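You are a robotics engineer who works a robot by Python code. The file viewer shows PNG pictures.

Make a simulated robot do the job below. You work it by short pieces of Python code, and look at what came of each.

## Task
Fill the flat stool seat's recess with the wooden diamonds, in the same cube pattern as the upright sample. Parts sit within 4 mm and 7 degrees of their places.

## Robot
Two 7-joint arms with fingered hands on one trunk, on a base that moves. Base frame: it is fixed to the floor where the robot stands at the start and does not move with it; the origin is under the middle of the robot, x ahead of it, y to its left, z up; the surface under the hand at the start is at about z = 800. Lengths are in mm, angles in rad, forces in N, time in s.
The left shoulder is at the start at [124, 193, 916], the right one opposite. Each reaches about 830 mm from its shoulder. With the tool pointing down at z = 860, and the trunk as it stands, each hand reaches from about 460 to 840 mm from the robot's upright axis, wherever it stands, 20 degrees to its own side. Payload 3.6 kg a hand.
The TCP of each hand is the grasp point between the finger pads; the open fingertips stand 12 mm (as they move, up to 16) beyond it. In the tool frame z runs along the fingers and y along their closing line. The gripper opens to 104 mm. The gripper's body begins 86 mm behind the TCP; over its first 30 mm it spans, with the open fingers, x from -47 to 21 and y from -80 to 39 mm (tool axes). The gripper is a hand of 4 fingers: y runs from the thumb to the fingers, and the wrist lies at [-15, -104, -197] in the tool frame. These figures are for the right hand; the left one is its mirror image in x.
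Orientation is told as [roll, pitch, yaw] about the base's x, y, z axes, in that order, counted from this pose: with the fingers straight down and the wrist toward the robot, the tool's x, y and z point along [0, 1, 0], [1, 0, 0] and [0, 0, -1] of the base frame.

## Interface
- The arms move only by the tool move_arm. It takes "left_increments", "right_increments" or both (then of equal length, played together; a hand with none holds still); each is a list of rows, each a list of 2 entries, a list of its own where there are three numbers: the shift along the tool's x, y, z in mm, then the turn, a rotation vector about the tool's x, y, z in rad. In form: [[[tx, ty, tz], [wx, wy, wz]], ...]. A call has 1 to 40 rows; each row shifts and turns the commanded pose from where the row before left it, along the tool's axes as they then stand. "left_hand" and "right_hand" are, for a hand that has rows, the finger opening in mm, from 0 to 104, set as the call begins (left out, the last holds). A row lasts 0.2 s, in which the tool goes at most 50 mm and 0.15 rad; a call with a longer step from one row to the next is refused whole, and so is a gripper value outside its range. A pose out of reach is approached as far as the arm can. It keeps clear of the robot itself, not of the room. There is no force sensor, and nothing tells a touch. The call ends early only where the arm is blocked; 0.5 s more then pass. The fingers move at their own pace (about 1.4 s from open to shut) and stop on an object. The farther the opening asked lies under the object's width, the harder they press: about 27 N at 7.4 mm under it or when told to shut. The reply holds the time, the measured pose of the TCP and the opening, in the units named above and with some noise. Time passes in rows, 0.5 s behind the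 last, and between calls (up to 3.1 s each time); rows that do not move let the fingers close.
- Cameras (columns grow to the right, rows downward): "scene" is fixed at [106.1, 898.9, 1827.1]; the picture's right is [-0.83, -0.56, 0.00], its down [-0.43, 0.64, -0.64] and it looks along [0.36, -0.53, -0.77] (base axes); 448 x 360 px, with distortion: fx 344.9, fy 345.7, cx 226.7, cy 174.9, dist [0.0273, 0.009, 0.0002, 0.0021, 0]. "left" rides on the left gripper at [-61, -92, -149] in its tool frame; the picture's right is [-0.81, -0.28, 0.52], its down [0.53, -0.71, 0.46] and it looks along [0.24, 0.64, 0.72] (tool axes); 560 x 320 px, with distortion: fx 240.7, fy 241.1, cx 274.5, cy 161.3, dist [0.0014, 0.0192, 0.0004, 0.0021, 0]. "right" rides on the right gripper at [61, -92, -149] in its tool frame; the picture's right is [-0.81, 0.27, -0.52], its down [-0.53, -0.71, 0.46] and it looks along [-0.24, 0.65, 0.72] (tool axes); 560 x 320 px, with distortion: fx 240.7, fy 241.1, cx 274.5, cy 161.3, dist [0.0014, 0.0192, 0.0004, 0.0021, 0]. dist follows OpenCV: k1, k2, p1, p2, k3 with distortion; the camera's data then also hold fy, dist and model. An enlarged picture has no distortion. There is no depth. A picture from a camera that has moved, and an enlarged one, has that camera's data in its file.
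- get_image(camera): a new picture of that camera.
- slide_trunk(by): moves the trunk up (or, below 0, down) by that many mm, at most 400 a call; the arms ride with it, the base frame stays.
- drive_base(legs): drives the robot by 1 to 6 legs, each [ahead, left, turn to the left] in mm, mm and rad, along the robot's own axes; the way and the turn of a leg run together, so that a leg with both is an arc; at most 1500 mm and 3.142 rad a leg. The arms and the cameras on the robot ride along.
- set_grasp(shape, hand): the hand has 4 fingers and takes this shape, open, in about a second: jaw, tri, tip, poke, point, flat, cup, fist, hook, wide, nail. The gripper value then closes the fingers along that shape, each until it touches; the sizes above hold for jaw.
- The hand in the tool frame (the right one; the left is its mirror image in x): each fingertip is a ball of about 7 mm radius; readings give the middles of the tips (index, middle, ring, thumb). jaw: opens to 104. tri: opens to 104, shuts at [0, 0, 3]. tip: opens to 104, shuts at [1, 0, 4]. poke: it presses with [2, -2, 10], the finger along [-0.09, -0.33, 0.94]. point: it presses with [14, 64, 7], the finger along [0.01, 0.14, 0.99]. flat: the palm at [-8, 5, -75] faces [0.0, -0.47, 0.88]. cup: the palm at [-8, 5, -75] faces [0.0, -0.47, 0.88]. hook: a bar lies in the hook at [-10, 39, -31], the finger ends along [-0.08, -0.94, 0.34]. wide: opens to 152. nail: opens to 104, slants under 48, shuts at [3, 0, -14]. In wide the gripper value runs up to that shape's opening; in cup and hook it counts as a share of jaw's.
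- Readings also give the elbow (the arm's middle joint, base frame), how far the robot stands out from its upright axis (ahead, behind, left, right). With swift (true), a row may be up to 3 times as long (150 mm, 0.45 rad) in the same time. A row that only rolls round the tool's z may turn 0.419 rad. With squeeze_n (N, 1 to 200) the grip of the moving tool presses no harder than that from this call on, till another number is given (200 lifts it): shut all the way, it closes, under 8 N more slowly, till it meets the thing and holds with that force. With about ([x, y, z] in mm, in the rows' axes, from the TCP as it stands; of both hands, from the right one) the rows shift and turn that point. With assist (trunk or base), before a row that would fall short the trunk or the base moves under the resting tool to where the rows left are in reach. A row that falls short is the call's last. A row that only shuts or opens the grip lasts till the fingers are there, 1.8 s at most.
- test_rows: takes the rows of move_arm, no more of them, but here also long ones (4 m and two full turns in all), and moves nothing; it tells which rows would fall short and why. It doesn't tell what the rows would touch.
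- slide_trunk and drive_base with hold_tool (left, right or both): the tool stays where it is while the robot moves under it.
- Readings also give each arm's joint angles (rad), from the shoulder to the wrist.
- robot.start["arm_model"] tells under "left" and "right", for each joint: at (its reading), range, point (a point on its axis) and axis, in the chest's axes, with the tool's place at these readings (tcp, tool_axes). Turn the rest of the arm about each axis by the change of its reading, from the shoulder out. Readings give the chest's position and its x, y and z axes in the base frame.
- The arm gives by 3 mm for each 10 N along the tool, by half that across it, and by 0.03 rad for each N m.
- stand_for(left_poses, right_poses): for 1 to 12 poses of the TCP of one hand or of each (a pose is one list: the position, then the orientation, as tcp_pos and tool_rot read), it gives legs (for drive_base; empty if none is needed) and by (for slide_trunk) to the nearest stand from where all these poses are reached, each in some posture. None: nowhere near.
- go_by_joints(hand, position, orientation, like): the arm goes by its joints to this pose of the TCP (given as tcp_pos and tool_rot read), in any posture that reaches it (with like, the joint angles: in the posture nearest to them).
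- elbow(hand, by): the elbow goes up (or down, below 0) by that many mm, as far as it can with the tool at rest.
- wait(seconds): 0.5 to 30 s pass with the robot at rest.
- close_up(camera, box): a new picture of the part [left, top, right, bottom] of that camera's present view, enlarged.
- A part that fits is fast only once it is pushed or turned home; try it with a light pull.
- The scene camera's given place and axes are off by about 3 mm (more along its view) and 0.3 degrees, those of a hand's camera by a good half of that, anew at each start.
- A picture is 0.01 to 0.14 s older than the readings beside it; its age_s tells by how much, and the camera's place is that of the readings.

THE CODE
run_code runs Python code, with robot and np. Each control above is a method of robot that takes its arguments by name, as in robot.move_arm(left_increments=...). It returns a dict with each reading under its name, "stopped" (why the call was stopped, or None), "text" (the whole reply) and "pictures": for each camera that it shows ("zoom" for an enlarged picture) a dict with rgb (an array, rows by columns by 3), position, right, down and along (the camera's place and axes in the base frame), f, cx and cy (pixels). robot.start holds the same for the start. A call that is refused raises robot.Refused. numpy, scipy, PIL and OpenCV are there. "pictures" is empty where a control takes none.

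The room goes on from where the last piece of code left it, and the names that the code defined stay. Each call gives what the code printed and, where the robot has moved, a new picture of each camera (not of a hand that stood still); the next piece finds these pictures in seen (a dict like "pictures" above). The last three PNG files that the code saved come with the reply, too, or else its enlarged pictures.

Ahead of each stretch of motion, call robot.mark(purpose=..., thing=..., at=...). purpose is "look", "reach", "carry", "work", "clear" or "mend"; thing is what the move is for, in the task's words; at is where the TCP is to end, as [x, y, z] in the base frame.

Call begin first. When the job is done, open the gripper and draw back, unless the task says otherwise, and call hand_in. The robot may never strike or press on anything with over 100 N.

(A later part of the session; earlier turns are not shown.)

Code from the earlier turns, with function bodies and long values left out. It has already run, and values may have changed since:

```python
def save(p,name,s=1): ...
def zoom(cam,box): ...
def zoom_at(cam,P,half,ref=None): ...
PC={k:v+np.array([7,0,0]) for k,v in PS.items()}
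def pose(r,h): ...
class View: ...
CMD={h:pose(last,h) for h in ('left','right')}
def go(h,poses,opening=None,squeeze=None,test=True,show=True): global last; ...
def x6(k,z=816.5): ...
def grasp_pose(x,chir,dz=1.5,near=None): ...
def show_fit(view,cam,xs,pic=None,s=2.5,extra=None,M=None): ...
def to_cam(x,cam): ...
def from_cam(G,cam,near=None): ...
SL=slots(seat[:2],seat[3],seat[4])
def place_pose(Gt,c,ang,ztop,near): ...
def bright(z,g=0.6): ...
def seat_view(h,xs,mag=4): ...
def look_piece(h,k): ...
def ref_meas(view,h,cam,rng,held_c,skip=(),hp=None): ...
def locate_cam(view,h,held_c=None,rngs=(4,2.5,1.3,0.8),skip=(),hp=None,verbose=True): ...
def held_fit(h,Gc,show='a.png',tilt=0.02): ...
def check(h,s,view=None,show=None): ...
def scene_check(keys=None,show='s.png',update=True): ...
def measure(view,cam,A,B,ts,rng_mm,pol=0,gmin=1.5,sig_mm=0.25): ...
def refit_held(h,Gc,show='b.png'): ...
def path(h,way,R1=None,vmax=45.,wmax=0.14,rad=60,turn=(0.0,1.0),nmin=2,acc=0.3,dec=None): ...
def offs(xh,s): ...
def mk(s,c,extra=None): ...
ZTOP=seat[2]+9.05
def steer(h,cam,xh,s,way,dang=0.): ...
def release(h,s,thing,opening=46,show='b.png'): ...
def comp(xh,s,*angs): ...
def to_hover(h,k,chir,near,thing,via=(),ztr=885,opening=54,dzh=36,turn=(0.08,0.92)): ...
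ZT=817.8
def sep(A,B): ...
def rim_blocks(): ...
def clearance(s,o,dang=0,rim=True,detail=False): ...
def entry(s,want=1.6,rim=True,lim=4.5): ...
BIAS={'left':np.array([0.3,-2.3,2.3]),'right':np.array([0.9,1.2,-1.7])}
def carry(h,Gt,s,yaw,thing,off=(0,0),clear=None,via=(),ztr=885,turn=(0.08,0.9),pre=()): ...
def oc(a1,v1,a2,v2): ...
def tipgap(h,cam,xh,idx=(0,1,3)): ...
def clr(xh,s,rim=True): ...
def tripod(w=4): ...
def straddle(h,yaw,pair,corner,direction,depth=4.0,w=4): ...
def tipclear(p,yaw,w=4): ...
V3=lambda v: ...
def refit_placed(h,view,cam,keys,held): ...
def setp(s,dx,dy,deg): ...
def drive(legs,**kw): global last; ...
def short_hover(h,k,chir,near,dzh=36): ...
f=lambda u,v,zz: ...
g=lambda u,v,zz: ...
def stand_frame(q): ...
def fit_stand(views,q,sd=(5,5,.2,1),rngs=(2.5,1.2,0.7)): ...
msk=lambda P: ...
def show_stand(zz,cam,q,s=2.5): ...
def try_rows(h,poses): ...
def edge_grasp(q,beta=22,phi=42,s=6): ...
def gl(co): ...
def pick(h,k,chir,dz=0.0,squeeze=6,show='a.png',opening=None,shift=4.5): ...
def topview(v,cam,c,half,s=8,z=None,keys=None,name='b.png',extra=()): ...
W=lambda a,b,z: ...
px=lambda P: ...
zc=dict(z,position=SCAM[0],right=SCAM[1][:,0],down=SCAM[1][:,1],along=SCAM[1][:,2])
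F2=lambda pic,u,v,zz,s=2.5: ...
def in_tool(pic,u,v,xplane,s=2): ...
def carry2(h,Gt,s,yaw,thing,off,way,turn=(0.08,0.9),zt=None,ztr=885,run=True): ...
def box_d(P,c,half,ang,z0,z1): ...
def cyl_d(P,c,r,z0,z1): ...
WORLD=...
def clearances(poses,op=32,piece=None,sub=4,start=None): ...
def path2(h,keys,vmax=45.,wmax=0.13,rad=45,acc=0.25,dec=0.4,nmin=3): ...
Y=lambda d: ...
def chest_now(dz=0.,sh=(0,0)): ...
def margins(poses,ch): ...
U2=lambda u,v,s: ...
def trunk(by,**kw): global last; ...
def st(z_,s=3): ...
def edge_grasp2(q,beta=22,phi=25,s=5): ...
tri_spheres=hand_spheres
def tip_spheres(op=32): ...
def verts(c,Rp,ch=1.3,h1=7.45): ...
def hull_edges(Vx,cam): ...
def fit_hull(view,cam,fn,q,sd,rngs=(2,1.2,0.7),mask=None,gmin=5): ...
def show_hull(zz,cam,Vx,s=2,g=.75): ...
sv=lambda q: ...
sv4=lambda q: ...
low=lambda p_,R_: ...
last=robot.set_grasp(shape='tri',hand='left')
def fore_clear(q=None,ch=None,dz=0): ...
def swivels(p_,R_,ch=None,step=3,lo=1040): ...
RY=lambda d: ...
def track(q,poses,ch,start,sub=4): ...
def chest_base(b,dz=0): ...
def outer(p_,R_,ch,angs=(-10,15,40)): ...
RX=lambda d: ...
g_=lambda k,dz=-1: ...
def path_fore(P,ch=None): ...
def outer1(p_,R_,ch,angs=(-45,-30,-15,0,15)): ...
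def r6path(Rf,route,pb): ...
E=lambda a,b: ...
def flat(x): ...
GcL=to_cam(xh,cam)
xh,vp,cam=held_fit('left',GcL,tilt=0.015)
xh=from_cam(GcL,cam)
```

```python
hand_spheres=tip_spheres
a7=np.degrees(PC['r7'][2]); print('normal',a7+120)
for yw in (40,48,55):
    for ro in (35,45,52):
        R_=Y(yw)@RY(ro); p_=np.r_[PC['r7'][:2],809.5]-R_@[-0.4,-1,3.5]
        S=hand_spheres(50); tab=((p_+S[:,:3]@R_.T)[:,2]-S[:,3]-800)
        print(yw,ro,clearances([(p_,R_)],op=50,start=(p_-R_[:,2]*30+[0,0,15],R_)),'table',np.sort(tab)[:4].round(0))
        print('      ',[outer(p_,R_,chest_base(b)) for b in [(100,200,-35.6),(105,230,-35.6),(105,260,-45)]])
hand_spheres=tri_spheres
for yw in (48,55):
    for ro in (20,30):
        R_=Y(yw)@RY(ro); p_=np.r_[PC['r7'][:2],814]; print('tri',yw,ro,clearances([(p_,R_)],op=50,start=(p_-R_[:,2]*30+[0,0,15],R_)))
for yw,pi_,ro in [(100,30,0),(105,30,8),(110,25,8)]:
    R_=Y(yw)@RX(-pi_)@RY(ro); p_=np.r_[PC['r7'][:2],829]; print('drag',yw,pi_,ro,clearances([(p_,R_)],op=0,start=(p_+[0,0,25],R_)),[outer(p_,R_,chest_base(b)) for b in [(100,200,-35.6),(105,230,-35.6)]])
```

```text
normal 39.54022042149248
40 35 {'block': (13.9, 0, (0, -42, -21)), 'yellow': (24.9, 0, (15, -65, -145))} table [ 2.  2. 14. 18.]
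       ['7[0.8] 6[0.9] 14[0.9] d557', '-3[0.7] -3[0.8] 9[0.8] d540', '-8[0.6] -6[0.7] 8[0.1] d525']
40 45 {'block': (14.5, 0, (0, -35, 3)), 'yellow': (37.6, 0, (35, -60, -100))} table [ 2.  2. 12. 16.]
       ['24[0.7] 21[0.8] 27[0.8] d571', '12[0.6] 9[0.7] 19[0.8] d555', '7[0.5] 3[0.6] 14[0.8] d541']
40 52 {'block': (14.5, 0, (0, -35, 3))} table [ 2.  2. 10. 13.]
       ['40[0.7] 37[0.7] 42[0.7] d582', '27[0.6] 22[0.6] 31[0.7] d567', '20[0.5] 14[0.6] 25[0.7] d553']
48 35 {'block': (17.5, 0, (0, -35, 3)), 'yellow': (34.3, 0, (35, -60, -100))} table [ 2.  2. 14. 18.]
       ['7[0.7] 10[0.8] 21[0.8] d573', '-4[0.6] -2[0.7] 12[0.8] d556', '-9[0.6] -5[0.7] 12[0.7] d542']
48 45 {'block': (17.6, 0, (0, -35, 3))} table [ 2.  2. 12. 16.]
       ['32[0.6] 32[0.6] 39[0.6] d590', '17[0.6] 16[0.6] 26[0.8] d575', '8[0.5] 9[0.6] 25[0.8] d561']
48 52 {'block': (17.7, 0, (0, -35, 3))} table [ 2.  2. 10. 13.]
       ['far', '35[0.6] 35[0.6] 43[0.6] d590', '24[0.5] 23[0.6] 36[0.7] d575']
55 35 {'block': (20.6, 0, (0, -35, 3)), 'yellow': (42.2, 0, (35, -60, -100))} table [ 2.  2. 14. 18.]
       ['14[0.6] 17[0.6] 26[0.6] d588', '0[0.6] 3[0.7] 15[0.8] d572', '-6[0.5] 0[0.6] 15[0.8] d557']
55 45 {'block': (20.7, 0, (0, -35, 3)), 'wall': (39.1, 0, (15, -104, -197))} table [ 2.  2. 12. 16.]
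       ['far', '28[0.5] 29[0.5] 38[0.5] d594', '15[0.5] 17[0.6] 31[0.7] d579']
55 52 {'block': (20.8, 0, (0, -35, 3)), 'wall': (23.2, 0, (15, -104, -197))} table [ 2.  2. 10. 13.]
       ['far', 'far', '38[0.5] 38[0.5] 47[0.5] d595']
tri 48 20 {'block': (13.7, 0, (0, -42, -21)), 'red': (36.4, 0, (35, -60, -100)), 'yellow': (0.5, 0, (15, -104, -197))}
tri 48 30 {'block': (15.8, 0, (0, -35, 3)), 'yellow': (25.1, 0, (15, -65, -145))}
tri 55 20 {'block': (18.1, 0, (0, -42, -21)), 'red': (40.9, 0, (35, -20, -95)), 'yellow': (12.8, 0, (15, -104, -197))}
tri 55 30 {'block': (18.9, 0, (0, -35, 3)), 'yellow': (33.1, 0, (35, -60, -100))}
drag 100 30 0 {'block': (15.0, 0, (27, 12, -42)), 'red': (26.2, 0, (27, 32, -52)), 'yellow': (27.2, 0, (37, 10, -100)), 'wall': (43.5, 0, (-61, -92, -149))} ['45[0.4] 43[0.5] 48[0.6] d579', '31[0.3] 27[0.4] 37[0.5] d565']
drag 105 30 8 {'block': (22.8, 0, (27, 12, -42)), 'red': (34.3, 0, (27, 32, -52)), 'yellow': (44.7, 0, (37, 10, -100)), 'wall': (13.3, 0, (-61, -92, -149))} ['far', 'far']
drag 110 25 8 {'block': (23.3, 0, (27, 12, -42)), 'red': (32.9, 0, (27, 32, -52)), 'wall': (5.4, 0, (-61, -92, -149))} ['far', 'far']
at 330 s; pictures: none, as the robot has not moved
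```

```python
p0,R_a=CMD['left']; pe=np.array([615,445,905.])
robot.mark(purpose='clear',thing='red wooden diamond',at=pe.tolist())
P_=path2('left',[(p0+[0,0,48],R_a),(pe,Y(-15))],rad=35,acc=0.25,dec=0.35); print(len(P_),clearances(P_,op=54),path_fore(P_))
go('left',P_,opening=54); print(last['left_joint angles'],last['left_elbow'])
setp('L4',0.3,-0.8,0)
out=scene_check(['R1','L4','D2','L1','D1'],show='s.png')
```

```text
12 {} ([120, 120, 120, 120, 120, 120, 120, 120, 120, 120, 120, 120], array([ 454.,  755., 1191.]), array([ 1.9 ,  1.55, -1.85,  2.33,  0.62, -1.11,  1.43]))
left t 332.7 n 12 tcp [613.2 444.6 904.3] err [-1.8 -0.4 -0.7] rot err [-9.9  1.6 -1.2] w 54.0 stop None
[2.002, 1.559, -1.953, 2.342, 0.62, -1.108, 1.435] [451.4, 754.0, 1188.3]
R1 off [-0.36 -0.27] deg 0.04 B0:0.03(13) T2:0.01(18) T3:0.03(19) sd [0.1 0.1]
L4 off [ 0.11 -1.49] deg 0.55 B0:-0.41(17) T1:-0.05(19) T2:-0.02(19) B3:0.01(8) sd [0.07 0.11]
D2 off [ 0.88 -0.51] deg 0.25 T2:-0.02(19) T3:0.02(19) sd [0.16 0.13]
L1 off [-0.41 -0.41] deg -0.04 T1:-0.42(9) T2:-0.00(19) T3:-0.07(19) sd [0.07 0.16]
D1 off [0.67 0.49] deg -0.46 T2:0.00(19) T3:0.02(19) sd [0.16 0.12]
at 333 s; pictures: scene, left, s.png
```

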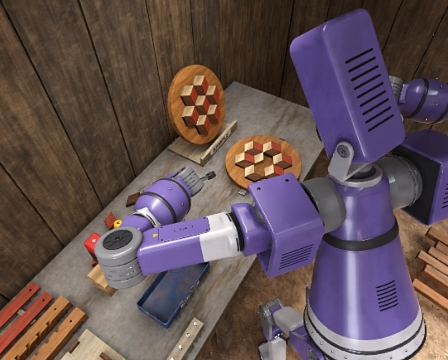

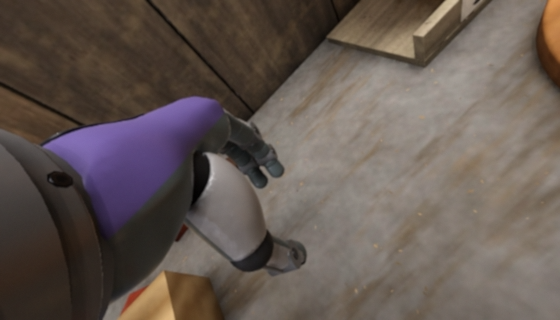

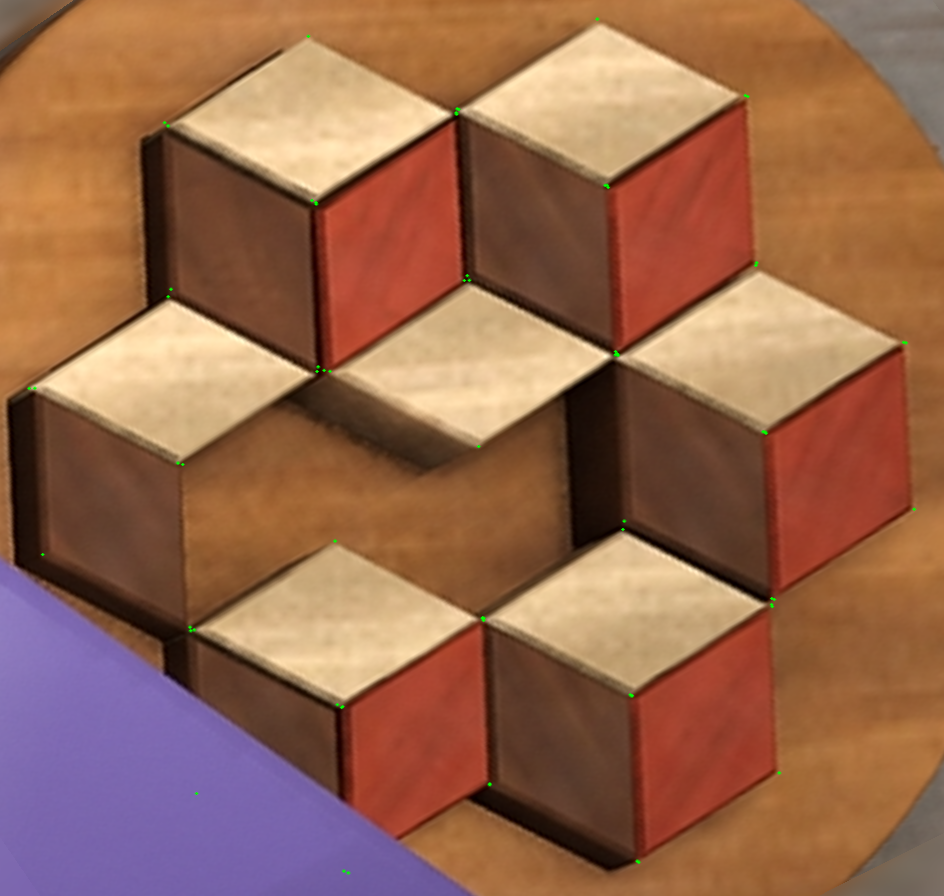

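```python
err0={h:pose(last,h)[0]-CMD[h][0] for h in CMD}
robot.mark(purpose='reach',thing='dark wooden diamond',at=[796,492,818])
r=drive([[133.9,-155.5,0.0]])
for h in CMD: CMD[h]=(pose(last,h)[0]-err0[h],CMD[h][1])
print(last['chest position'],last['left_joint angles'])
k='d2'; p,R=grasp_pose(x6(k,ZT),-1,dz=-2.5,near=np.radians(-30))
for ro in (0,6,10):
    Rr=R@RY(ro); p0,R_a=CMD['left']
    P_=path2('left',[([p[0]-25,p[1]-90,905],Rr),([p[0],p[1],890],Rr),([p[0],p[1],ZT+40],Rr)],rad=35,acc=0.25,dec=0.35); tail=[(p+[0,0,k_],Rr) for k_ in (25,10,0)]
    print(ro,len(P_),clearances(P_+tail,op=54),path_fore(P_+tail),try_rows('left',P_+tail)[:60])
```

```text
left [632.  240.6 905.5] err [-7.8  3.1  0.5] [-9.9  1.6  2.8]
right [ 273.7 -292.6 1028.7] err [-3.7  4.2 -1.3] [4.  1.1 3.3]
base [106.3   198.5    -0.624] t 335.0 None
[139.4, 170.3, 1209.4] [2.004, 1.557, -1.953, 2.342, 0.621, -1.11, 1.436]
0 10 {'wall': (28.9, 8, (9, 48, -34)), 'disc': (8.9, 2, (-9, 48, -34))} ([120, 120, 119.6, 120, 120, 115.9, 94.1, 74.8, 60.3, 55.6, 46.5, 39.9, 36.0], array([ 474.,  550., 1180.]), array([ 1.92,  1.53, -2.22,  1.13,  2.62, -0.39, -0.99])) every row is in reach
left fingertips at the last pose, as n
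6 11 {'wall': (30.7, 9, (9, 48, -34)), 'disc': (8.7, 2, (-9, 48, -34))} ([120, 120, 117.9, 119.1, 120, 120, 117.0, 97.4, 79.5, 67.8, 64.0, 55.4, 49.1, 45.6], array([ 466.,  557., 1182.]), array([ 1.92,  1.57, -2.17,  1.25,  2.19, -0.29, -0.66])) every row is in reach
left fingertips at the last pose, as n
10 11 {'wall': (31.9, 9, (9, 48, -34)), 'disc': (8.3, 2, (-9, 48, -34))} ([120, 120, 117.2, 116.3, 120, 120, 120, 102.9, 85.3, 73.6, 69.9, 61.8, 55.9, 52.5], array([ 462.,  560., 1183.]), array([ 1.88,  1.58, -2.12,  1.32,  1.8 , -0.25, -0.32])) every row is in reach
left fingertips at the last pose, as n
at 335 s; pictures: scene, right, left
```

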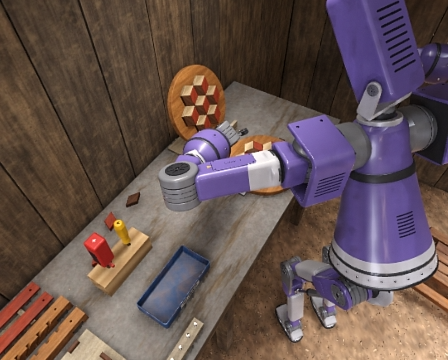

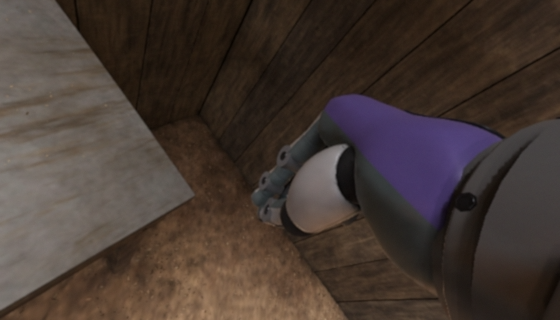

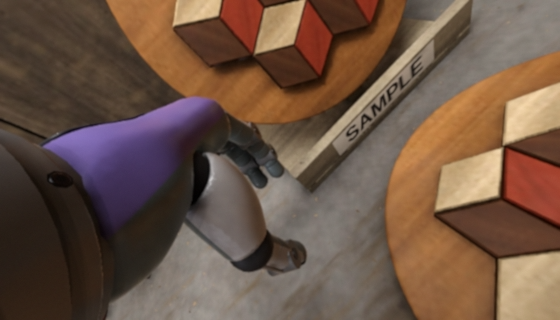

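```python
P_=path2('left',[([660,330,905],Y(-20)),([p[0]-5,p[1]-25,900],R),([p[0],p[1],885],R),([p[0],p[1],ZT+38],R)],rad=40,acc=0.25,dec=0.35); tail=[(p+[0,0,k_],R) for k_ in (25,10,0)]
print(len(P_),clearances(P_+tail,op=54),path_fore(P_+tail)[0]); t=try_rows('left',P_+tail); print(t[:60]); assert 'every row' in t
robot.mark(purpose='reach',thing='dark wooden diamond',at=p.tolist())
go('left',P_); print(last['left_joint angles'],last['left_elbow'],fore_clear(),fore_clear(dz=-38))
x,v,cam,zz=look_piece('left','d2')
```

```text
10 {'wall': (28.9, 8, (9, 48, -34)), 'disc': (27.4, 1, (9, 48, -34))} [120, 120, 120, 120, 120, 113.8, 94.2, 73.8, 59.4, 54.6, 46.6, 39.8, 35.9]
every row is in reach
left fingertips at the last pose, as n
left t 337.4 n 10 tcp [790.8 487.  852.8] err [-2.58 -1.41 -3.  ] rot err [-7.9  2.2  2.8] w 54.0 stop None
[1.902, 1.632, -2.004, 1.236, 2.246, -0.492, -0.7] [451.8, 569.2, 1184.6] {'red': (94.4, 100), 'yellow': (50.3, 70)} {'red': (81.1, 100), 'yellow': (24.6, 70)}
d2 seen [795.63 492.04 815.89] -89.7 vs map [ 0.  -0.3] {'T0': '19/19', 'V0': '4/4', 'T1': '8/8', 'B2': '6/6', 'B3': '19/19'}
at 337 s; pictures: scene, left, 1661_zoom.png, 1662_zoom.png, 1663_zoom.png
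```

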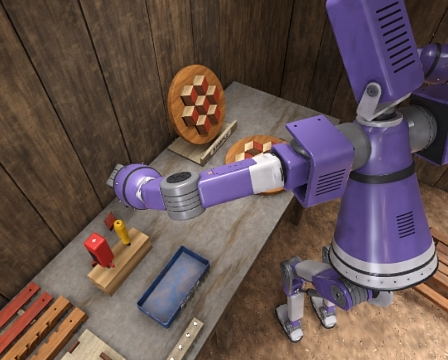

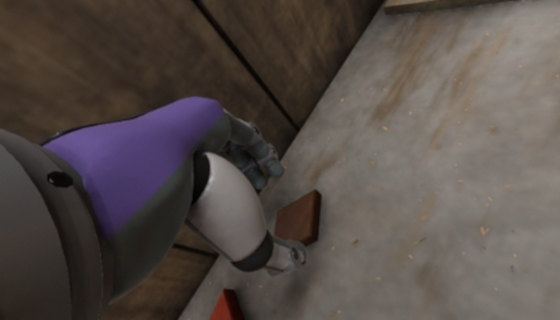

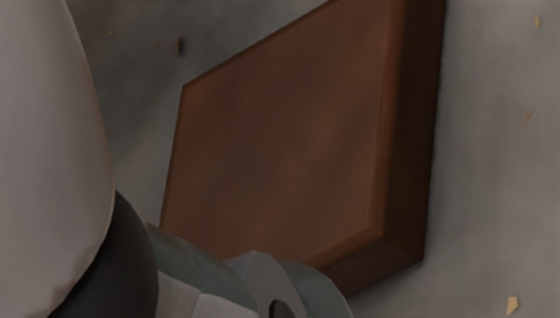

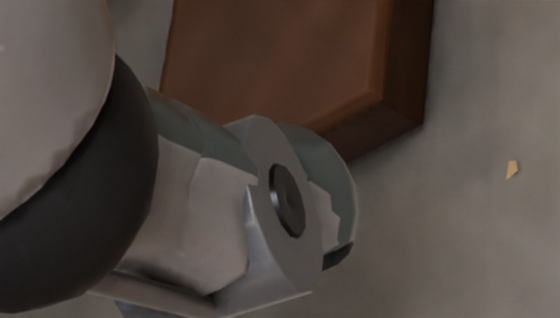

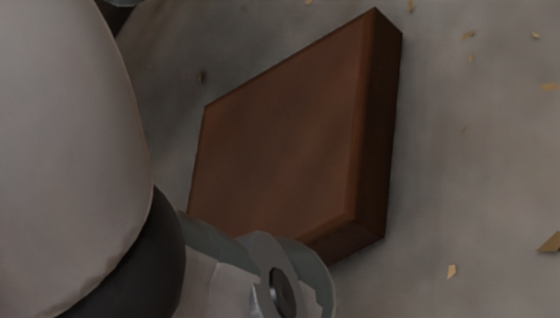

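```python
GtL,GcL=pick('left','d2',-1,dz=-2.2,shift=3.8); print(last['left_joint angles'],last['left_elbow'],fore_clear())
e=entry('D4',2.0,rim=False,lim=3); BIAS['left']=np.array([-1.8,-2.0,1.0]); p0,R_a=CMD['left']
pD,RD=place_pose(GtL,SL['D4'][:2]+e,SL['D4'][2],ZTOP+22.5,np.radians(-88)); pD=pD-BIAS['left']
P_=path2('left',[(p0+[0,0,62],R_a),([660,340,880],Y(-48)),([pD[0],pD[1],878],RD),(pD,RD)],rad=45,acc=0.22,dec=0.33); tail=[(pD-[0,0,k_],RD) for k_ in (10,22)]
print(len(P_),clearances(P_,piece=GtL),path_fore(P_+tail)); t=try_rows('left',P_+tail); print(t[:200])
```

```text
d2 seen [795.64 492.04 815.88] -89.69 vs map [ 0.  -0.3] {'T0': '19/19', 'V0': '4/4', 'T1': '8/8', 'B2': '6/6', 'B3': '19/19'}
left t 338.6 n 4 tcp [793.2 489.3 815.1] err [-3.52 -0.01 -2.23] rot err [-6.9  4.   2.5] w 54.0 stop None
left t 340.1 n 1 tcp [793.  489.7 815.3] err [-3.72  0.39 -2.03] rot err [-7.9  2.2  4.5] w 34.3 stop None
[[-8.1, 22.4, 2.8], [9.7, 22.2, 4.5], [24.9, -6.6, -56.9], [0.4, -25.7, 3.2]]
held [797.24 492.7  816.13] -88.73 {'T0': '18/18', 'V0': '4/4', 'B3': '19/19'} in tool [ 5.01  1.01 -1.77]
[1.81, 1.534, -2.089, 1.129, 2.611, -0.408, -0.983] [474.9, 551.9, 1175.5] {'red': (89.7, 100), 'yellow': (32.3, 70)}
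entry [ 0. -1.] {'D7': 0.6, 'R6': 0.89, 'L3': 2.51, 'L6': 0.56, 'L7': 1.28, 'D1': 2.18, 'L4': 0.48, 'R1': 0.76}
18 {'wall': (30.1, 0, (27, 32, -52))} ([40.5, 53.1, 72.8, 88.2, 106.1, 120, 120, 120, 120, 120, 120, 120, 120, 120, 120, 120, 120, 120, 120, 120], array([ 536.,  468., 1143.]), array([ 1.69,  1.19, -1.87,  2.28,  0.76, -0.61,  0.48]))
every row is in reach
left fingertips at the last pose, as now bent (base frame): [[473.0, 75.0, 830.0], [490.0, 77.0, 829.0], [505.0, 107.0, 890.0], [479.0, 124.0, 830.0]]
at 340 s; pictures: scene, left, a.png
```

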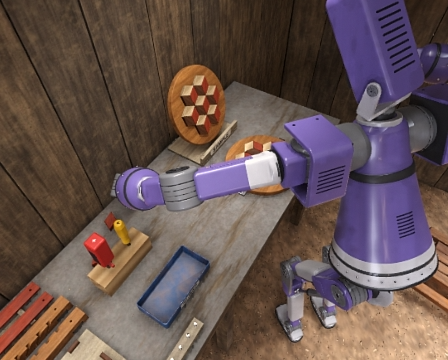

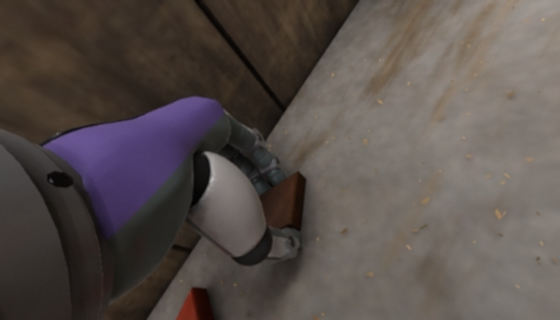

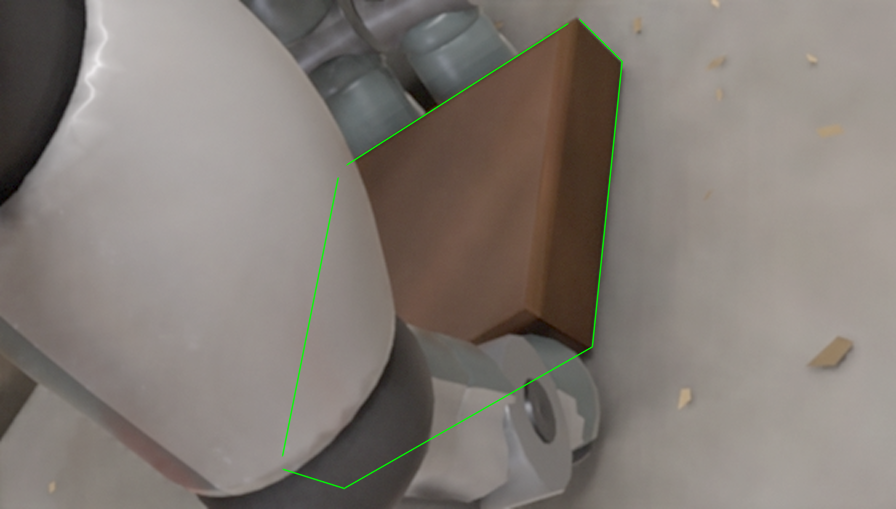

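```python
robot.mark(purpose='carry',thing='dark wooden diamond',at=[SL['D4'][0],SL['D4'][1],ZTOP])
go('left',P_); print(last['left_fingertips'],last['left_joint angles'])
if last['left_width']>25:
    xh,vp,cam=held_fit('left',GcL); comp(xh,'D4',150,90); refit_placed('left',vp,cam,['L6','L7','D3'],[xh]); clr(xh,'D4',False)
```

```text
left t 344.1 n 18 tcp [479.9  98.4 855.2] err [-1.88 -1.54  0.89] rot err [-9.1  2.7  2.6] w 32.2 stop None
[[-9.2, 21.6, 3.0], [9.7, 22.2, 4.5], [26.0, -4.8, -65.1], [0.4, -25.7, 3.2]] [1.763, 1.215, -1.878, 2.33, 0.82, -0.635, 0.468]
cam corr [0.59 0.24 2.19] [-1.  -2.7 -1.1] sd [0.08 0.08 0.12] n 392 inl 351
   T7:0.2 | R7.T2:-0.1 R7.T3:-0.0 R5.T2:-0.1 R5.T3:0.0 D7.T2:0.1 D7.T3:-0.1 L2.T3:-0.5 R6.T2:-0.2 R6.T3:0.1 D6.B1:0.5 D6.T2:-0.0 L3.B1:0.4 L3.T2:-0.0 D3.T2:0.0 D5.T2:0.1 L6.T1:0.1 L6.T2:0.1 L6.T3:0.1 L7.T1:0.2 L7.T2:-0.1 L7.B3:0.0 D1.T2:-0.2 D1.T3:-0.1 L1.T2:0.1 L1.T3:-0.0 D2.T3:-0.2 R1.T0:0.4 R1.T3:-0.1
held [485.3   97.61 859.01] -147.04 slip [-0.49 -0.49  0.09] [0.24 0.84 0.71] {'T0': '18/18', 'V0': '3/4', 'B3': '19/19'} sd [0.17 0.36 0.39]
along {150: -0.34, 90: -0.36} deg 0.32 top over tops 24.42 tilt [0.4 0.3]
L6 off [-0.14 -1.33] deg -0.82 {'T1': '14/14', 'T2': '19/19', 'T3': '19/19'} sd [0.04 0.07]
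L7 off [-0.79 -0.62] deg 0.15 {'T1': '19/19', 'T2': '14/14', 'B3': '2/2'} sd [0.07 0.09]
D3 off [-0.88 -0.05] deg -0.33 {'T2': '19/19', 'V2': '0/2', 'T3': '4/6'} sd [0.11 0.06]
clear {'D7': 0.66, 'R6': 1.41, 'L3': 1.7, 'L6': 0.11, 'L7': 1.76, 'D1': 1.36, 'L4': 0.77, 'R1': 0.33}
at 344 s; pictures: scene, left, a.png
```

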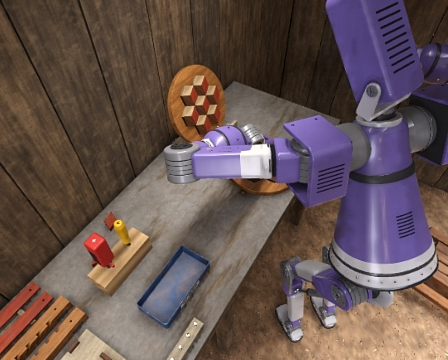

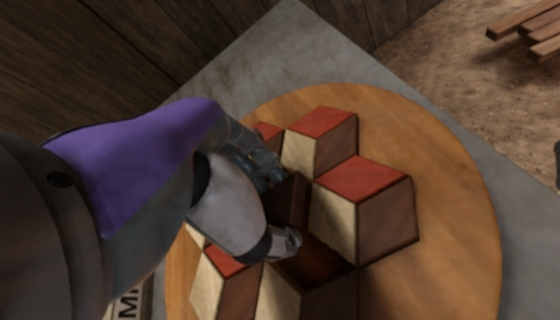

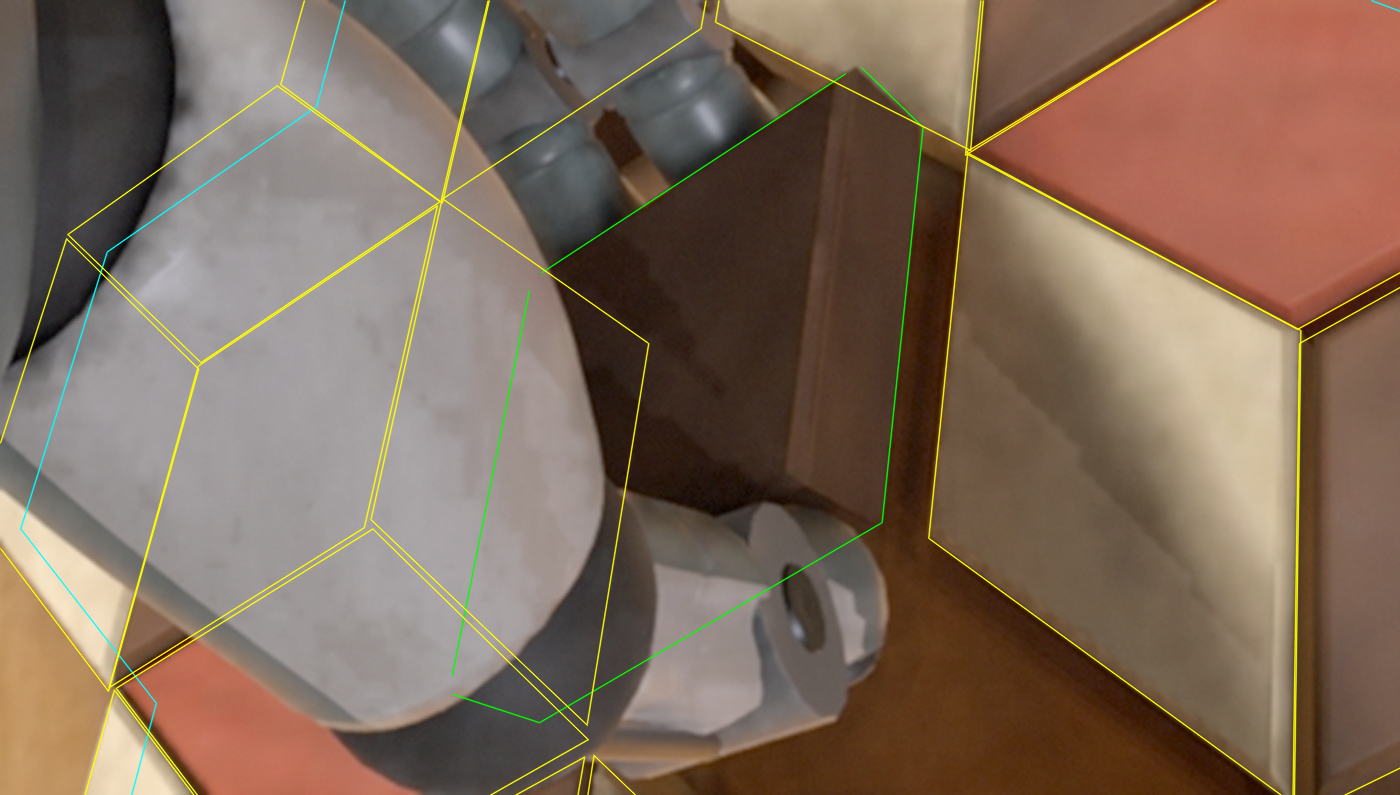

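```python
GcL=to_cam(xh,cam); E=lambda a,b:oc(150,a,90,b)
for a,b in [(-0.65,-0.5),(-0.65,-0.9),(-0.5,-0.6)]: print(clearance('D4',E(a,b),dang=np.radians(-0.2),rim=False,detail=True))
e=E(-0.6,-0.7)
steer('left',cam,flat(xh),'D4',[(e,21),(e,17.5),(e,15),(e,13.5)],dang=np.radians(-0.2))
cam=locate_cam(seat_view('left',[]),'left',held_c=GcL,verbose=False); xh=from_cam(GcL,cam); comp(xh,'D4',150,90); clr(xh,'D4',False); print(last['left_fingertips'])
def peek(h,cam,xh,name='a.png',half=75):
    zz=zoom_at(h,xh[:3]-[0,0,10],half); zz['rgb']=bright(zz,0.55); save(show_fit(View([zz]),cam,[xh],zz,2.2),name)
peek('left',cam,xh)
```

```text
{'D7': 0.67, 'R6': 1.58, 'L3': 2.12, 'L6': 0.5, 'L7': 1.93, 'D1': 1.78, 'L4': 0.19, 'R1': 0.07}
{'D7': 0.67, 'R6': 1.18, 'L3': 2.52, 'L6': 0.5, 'L7': 1.52, 'D1': 2.18, 'L4': 0.18, 'R1': 0.47}
{'D7': 0.52, 'R6': 1.33, 'L3': 2.22, 'L6': 0.35, 'L7': 1.68, 'D1': 1.88, 'L4': 0.33, 'R1': 0.32}
left t 345.3 n 4 tcp [479.6  99.4 843.9] err [-2.27 -0.3   0.51] rot err [-11.   -0.2   2.7] w 31.3 stop None
cam corr [ 0.27 -0.6   1.03] [ 0.9  1.1 -2. ] sd [0.06 0.07 0.11] n 386 inl 352
along {150: -0.25, 90: -0.24} deg -0.22 top over tops 12.42 tilt [0.5 0.4]
clear {'D7': 0.85, 'R6': 1.43, 'L3': 1.88, 'L6': 0.11, 'L7': 1.79, 'D1': 1.54, 'L4': 0.57, 'R1': 0.21}
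[[-8.0, 23.2, 3.8], [9.7, 22.2, 4.5], [25.2, -4.3, -65.9], [-1.3, -25.0, 2.7]]
at 345 s; pictures: scene, left, a.png
```

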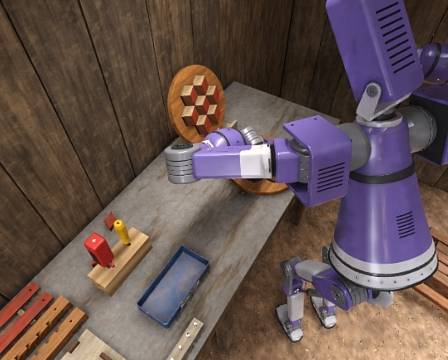

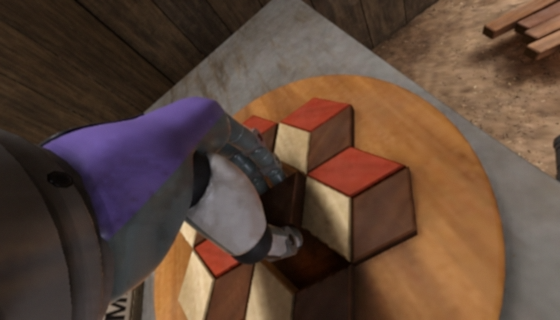

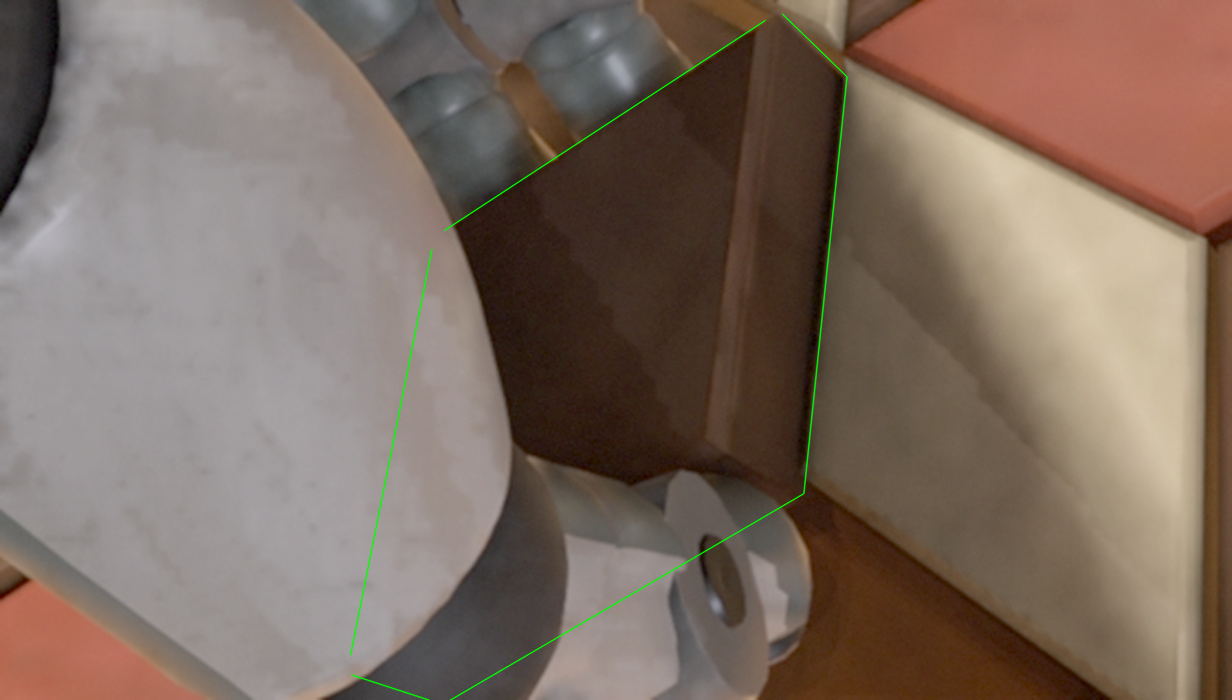

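```python
e=E(-0.45,-0.3)
steer('left',cam,flat(xh),'D4',[(e,8.5),(e,4.5),(e,2.0),(e,1.2)],dang=np.radians(-0.2))
cam=locate_cam(seat_view('left',[]),'left',held_c=GcL,verbose=False); xh=from_cam(GcL,cam); comp(xh,'D4',150,90); print(last['left_fingertips'])
peek('left',cam,xh)
```

```text
left t 346.2 n 4 tcp [479.9  98.2 833.3] err [-2.11 -1.52  1.13] rot err [-9.  -0.2  2.3] w 31.0 stop None
cam corr [-0.21 -0.4   1.23] [-0.   1.2 -3.2] sd [0.07 0.08 0.1 ] n 377 inl 338
along {150: 0.57, 90: -0.44} deg -0.29 top over tops 1.69 tilt [0.5 0.4]
[[-8.0, 23.2, 3.8], [9.7, 22.2, 4.5], [25.2, -4.3, -65.9], [-1.3, -25.0, 2.7]]
at 346 s; pictures: scene, left, a.png
```

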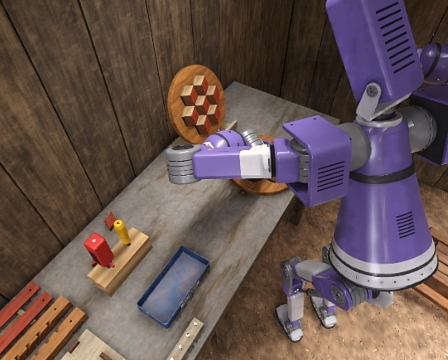

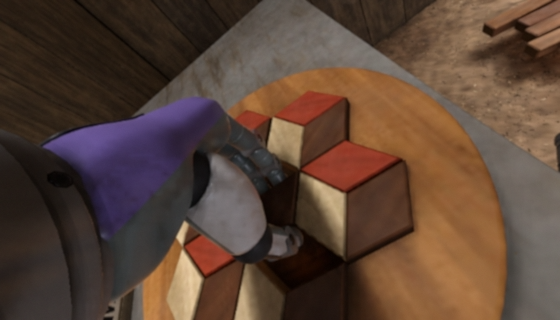

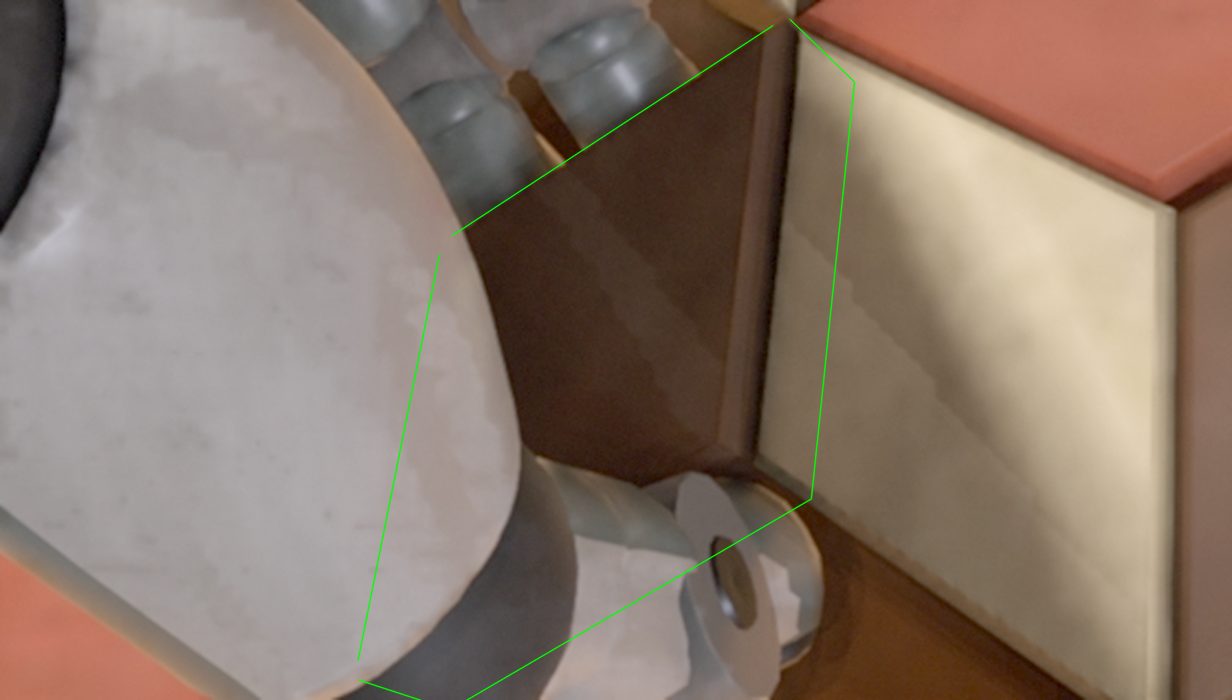

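```python
go('left',[CMD['left']],opening=0,squeeze=1)
release('left','D4','dark wooden diamond',opening=44)
v=seat_view('left',[]); cam=locate_cam(v,'left',skip=('D4',),verbose=False); setp('D4',-0.1,-0.4,0); refit_placed('left',v,cam,['L6','D4'],[])
p,R=grasp_pose(x6('r5',ZT),1,dz=-0.7,near=np.radians(73)); p0,R_a=CMD['left']; pb=p+[2.5,0.5,1]
P_=path2('left',[(p0+[0,0,50],R_a),([600,280,900],Y(-25)),([740,440,905],Y(45)),([pb[0],pb[1],895],R),([pb[0],pb[1],ZT+39],R)],rad=45,acc=0.2,dec=0.28,wmax=0.145); tail=[(pb+[0,0,k_],R) for k_ in (25,10,0)]
print(len(P_),clearances(P_+tail,op=54),path_fore(P_+tail)); t=try_rows('left',P_+tail); print(t[:250])
```

```text
left t 346.9 n 1 tcp [479.9  98.2 833.4] err [-2.11 -1.52  1.23] rot err [-9.  -0.2  2.3] w 34.2 stop None
left t 348.3 n 1 tcp [480.   98.2 833.5] err [-2.01 -1.52  1.33] rot err [-9.  -0.2  2.3] w 44.1 stop None
cam corr [-0.26 -0.46  0.9 ] [-0.2  0.9 -2.8] sd [0.06 0.08 0.1 ] n 387 inl 359
L6 off [-0.15 -1.22] deg -0.32 {'T1': '19/19', 'T2': '8/10', 'T3': '16/16'} sd [0.07 0.12]
D4 off [-0.1 -0.4] deg 0.0 {} sd [0.6 0.6]
28 {'wall': (31.4, 30, (-61, -92, -149))} ([120, 120, 120, 120, 120, 120, 120, 120, 120, 120, 120, 120, 120, 120, 120, 120, 120, 111.1, 104.9, 110.4, 120, 120, 116.4, 107.7, 98.4, 89.3, 84.4, 82.4, 77.3, 72.5, 69.7], array([ 501.,  522., 1165.]), array([ 1.73,  1.4 , -1.94,  1.04,  1.13, -1.05,  1.86]))
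every row is in reach
left fingertips at the last pose, as now bent (base frame): [[807.0, 626.0, 810.0], [791.0, 631.0, 810.0], [764.0, 602.0, 870.0], [781.0, 573.0, 811.0]]
at 348 s; pictures: scene, left, b.png
```

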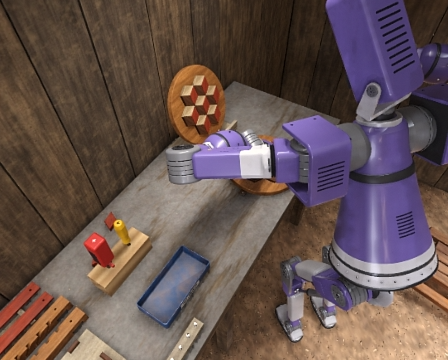

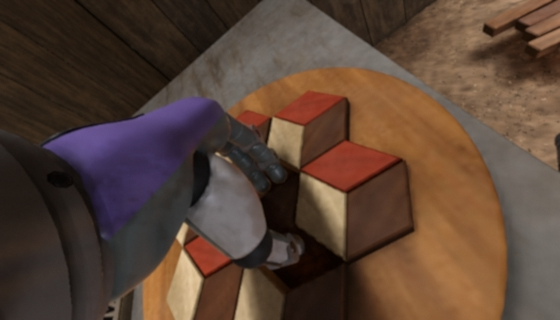

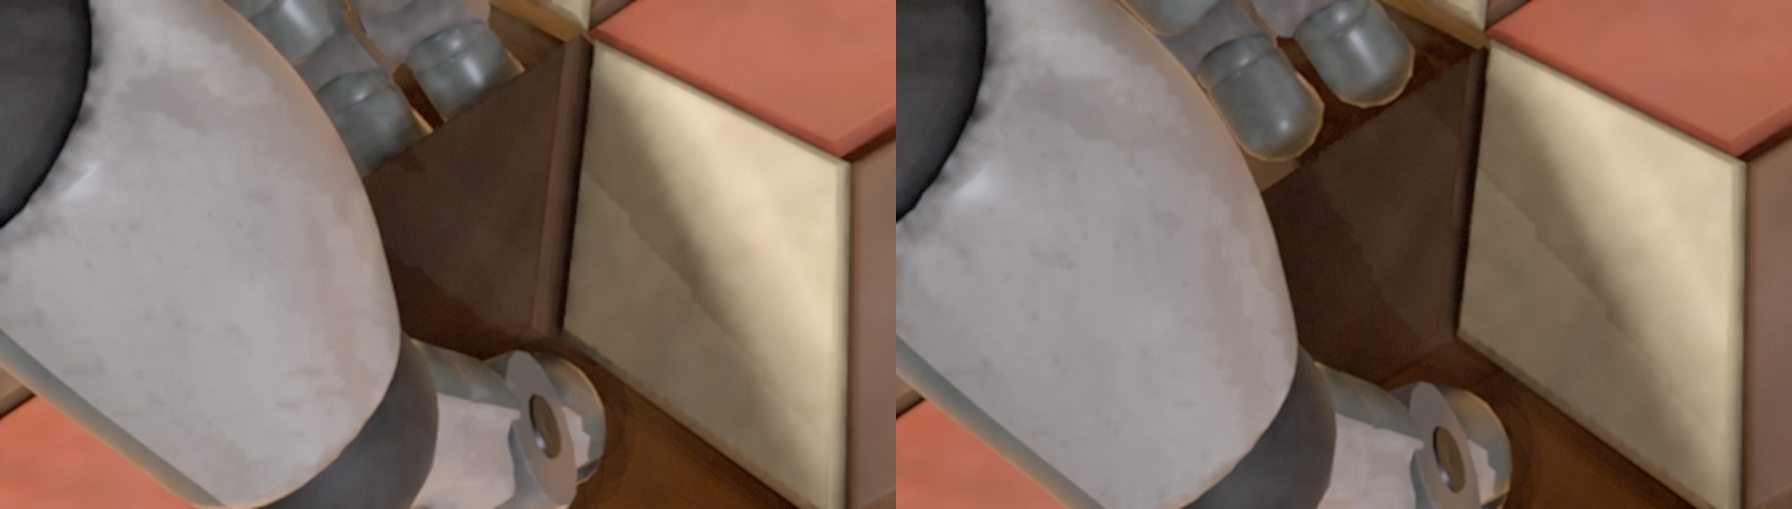

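```python
print('table back edge',F2(zc,635,0,800),F2(zc,300,322,800),F2(zc,0,615,800))
# the plank joints are vertical lines on the wall: see where they run and whether a gap lies behind the table
pl6=seen['left']; print(F2(zc,590,40,800),F2(zc,228,396,800))
zw=zoom('scene',[60,170,160,250]); save(bright(zw,.6),'s.png',2.5)
```

```text
table back edge [858.8 554.7 800. ] [853.3 719.8 800. ] [847.7 849.7 800. ]
[859.2 577.3 800. ] [850.7 753.4 800. ]
at 348 s; pictures: s.png
```

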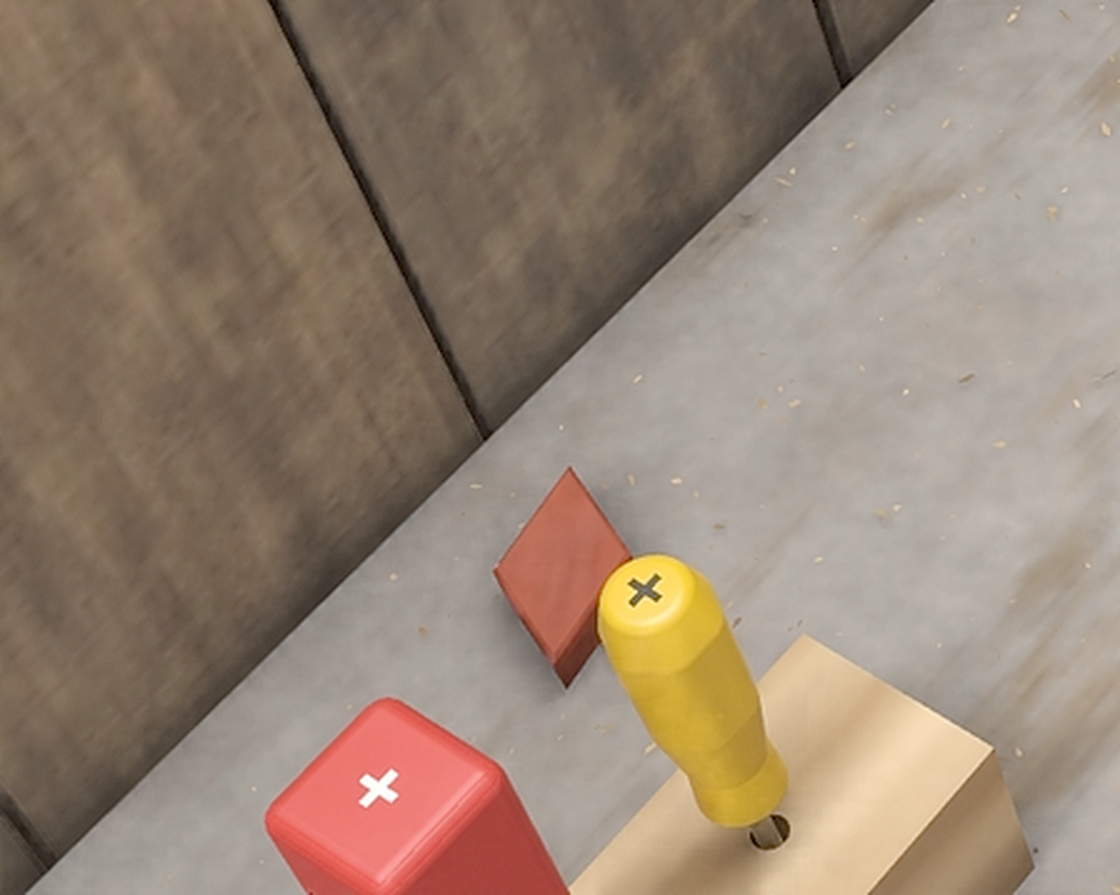

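```python
WORLD['wall']=lambda P:883-0.043*P[:,1]-P[:,0]; print(clearances(P_+tail,op=54))
robot.mark(purpose='reach',thing='red wooden diamond',at=p.tolist())
go('left',P_,opening=54); print(last['left_joint angles'],last['left_elbow'],fore_clear(dz=-38))
out=scene_check(['D4','L4','L6','L3','D3','L7','D5'],show='s.png')
x,v,cam,zz=look_piece('left','r5'); zz['rgb']=bright(zz); save(show_fit(v,cam,[x],zz,1.6),'a.png')
```

```text
{'wall': (15.0, 27, (-61, -92, -149))}
left t 354.3 n 28 tcp [789.6 602.3 852.5] err [-3.6   0.48 -4.3 ] rot err [-7.   1.1  2.9] w 52.3 stop None
[1.669, 1.48, -1.74, 1.133, 1.07, -1.154, 1.817] [488.4, 538.8, 1175.3] {'red': (116.8, 150), 'yellow': (56.6, 100)}
D4 off [0. 0.] deg 0.0  sd [2. 2.]
L4 off [0.32 0.21] deg 0.5 T1:0.49(2) sd [1.46 1.79]
L6 off [0. 0.] deg 0.0  sd [2. 2.]
L3 off [ 0.36 -0.2 ] deg -4.82 T2:-0.03(13) sd [1.04 1.74]
D3 off [0. 0.] deg 0.0  sd [2. 2.]
L7 off [-2.07 -0.89] deg -0.61  sd [0.9  1.85]
D5 off [ 0.05 -0.94] deg 0.34 B0:0.66(3) T2:0.06(7) sd [2.   0.43]
r5 seen [792.01 603.44 815.64] -47.2 vs map [-3.   3.4] {'T0': '19/19', 'V0': '3/4', 'T1': '19/19', 'T2': '15/15', 'B3': '19/19'}
at 354 s; pictures: scene, left, s.png, a.png
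```

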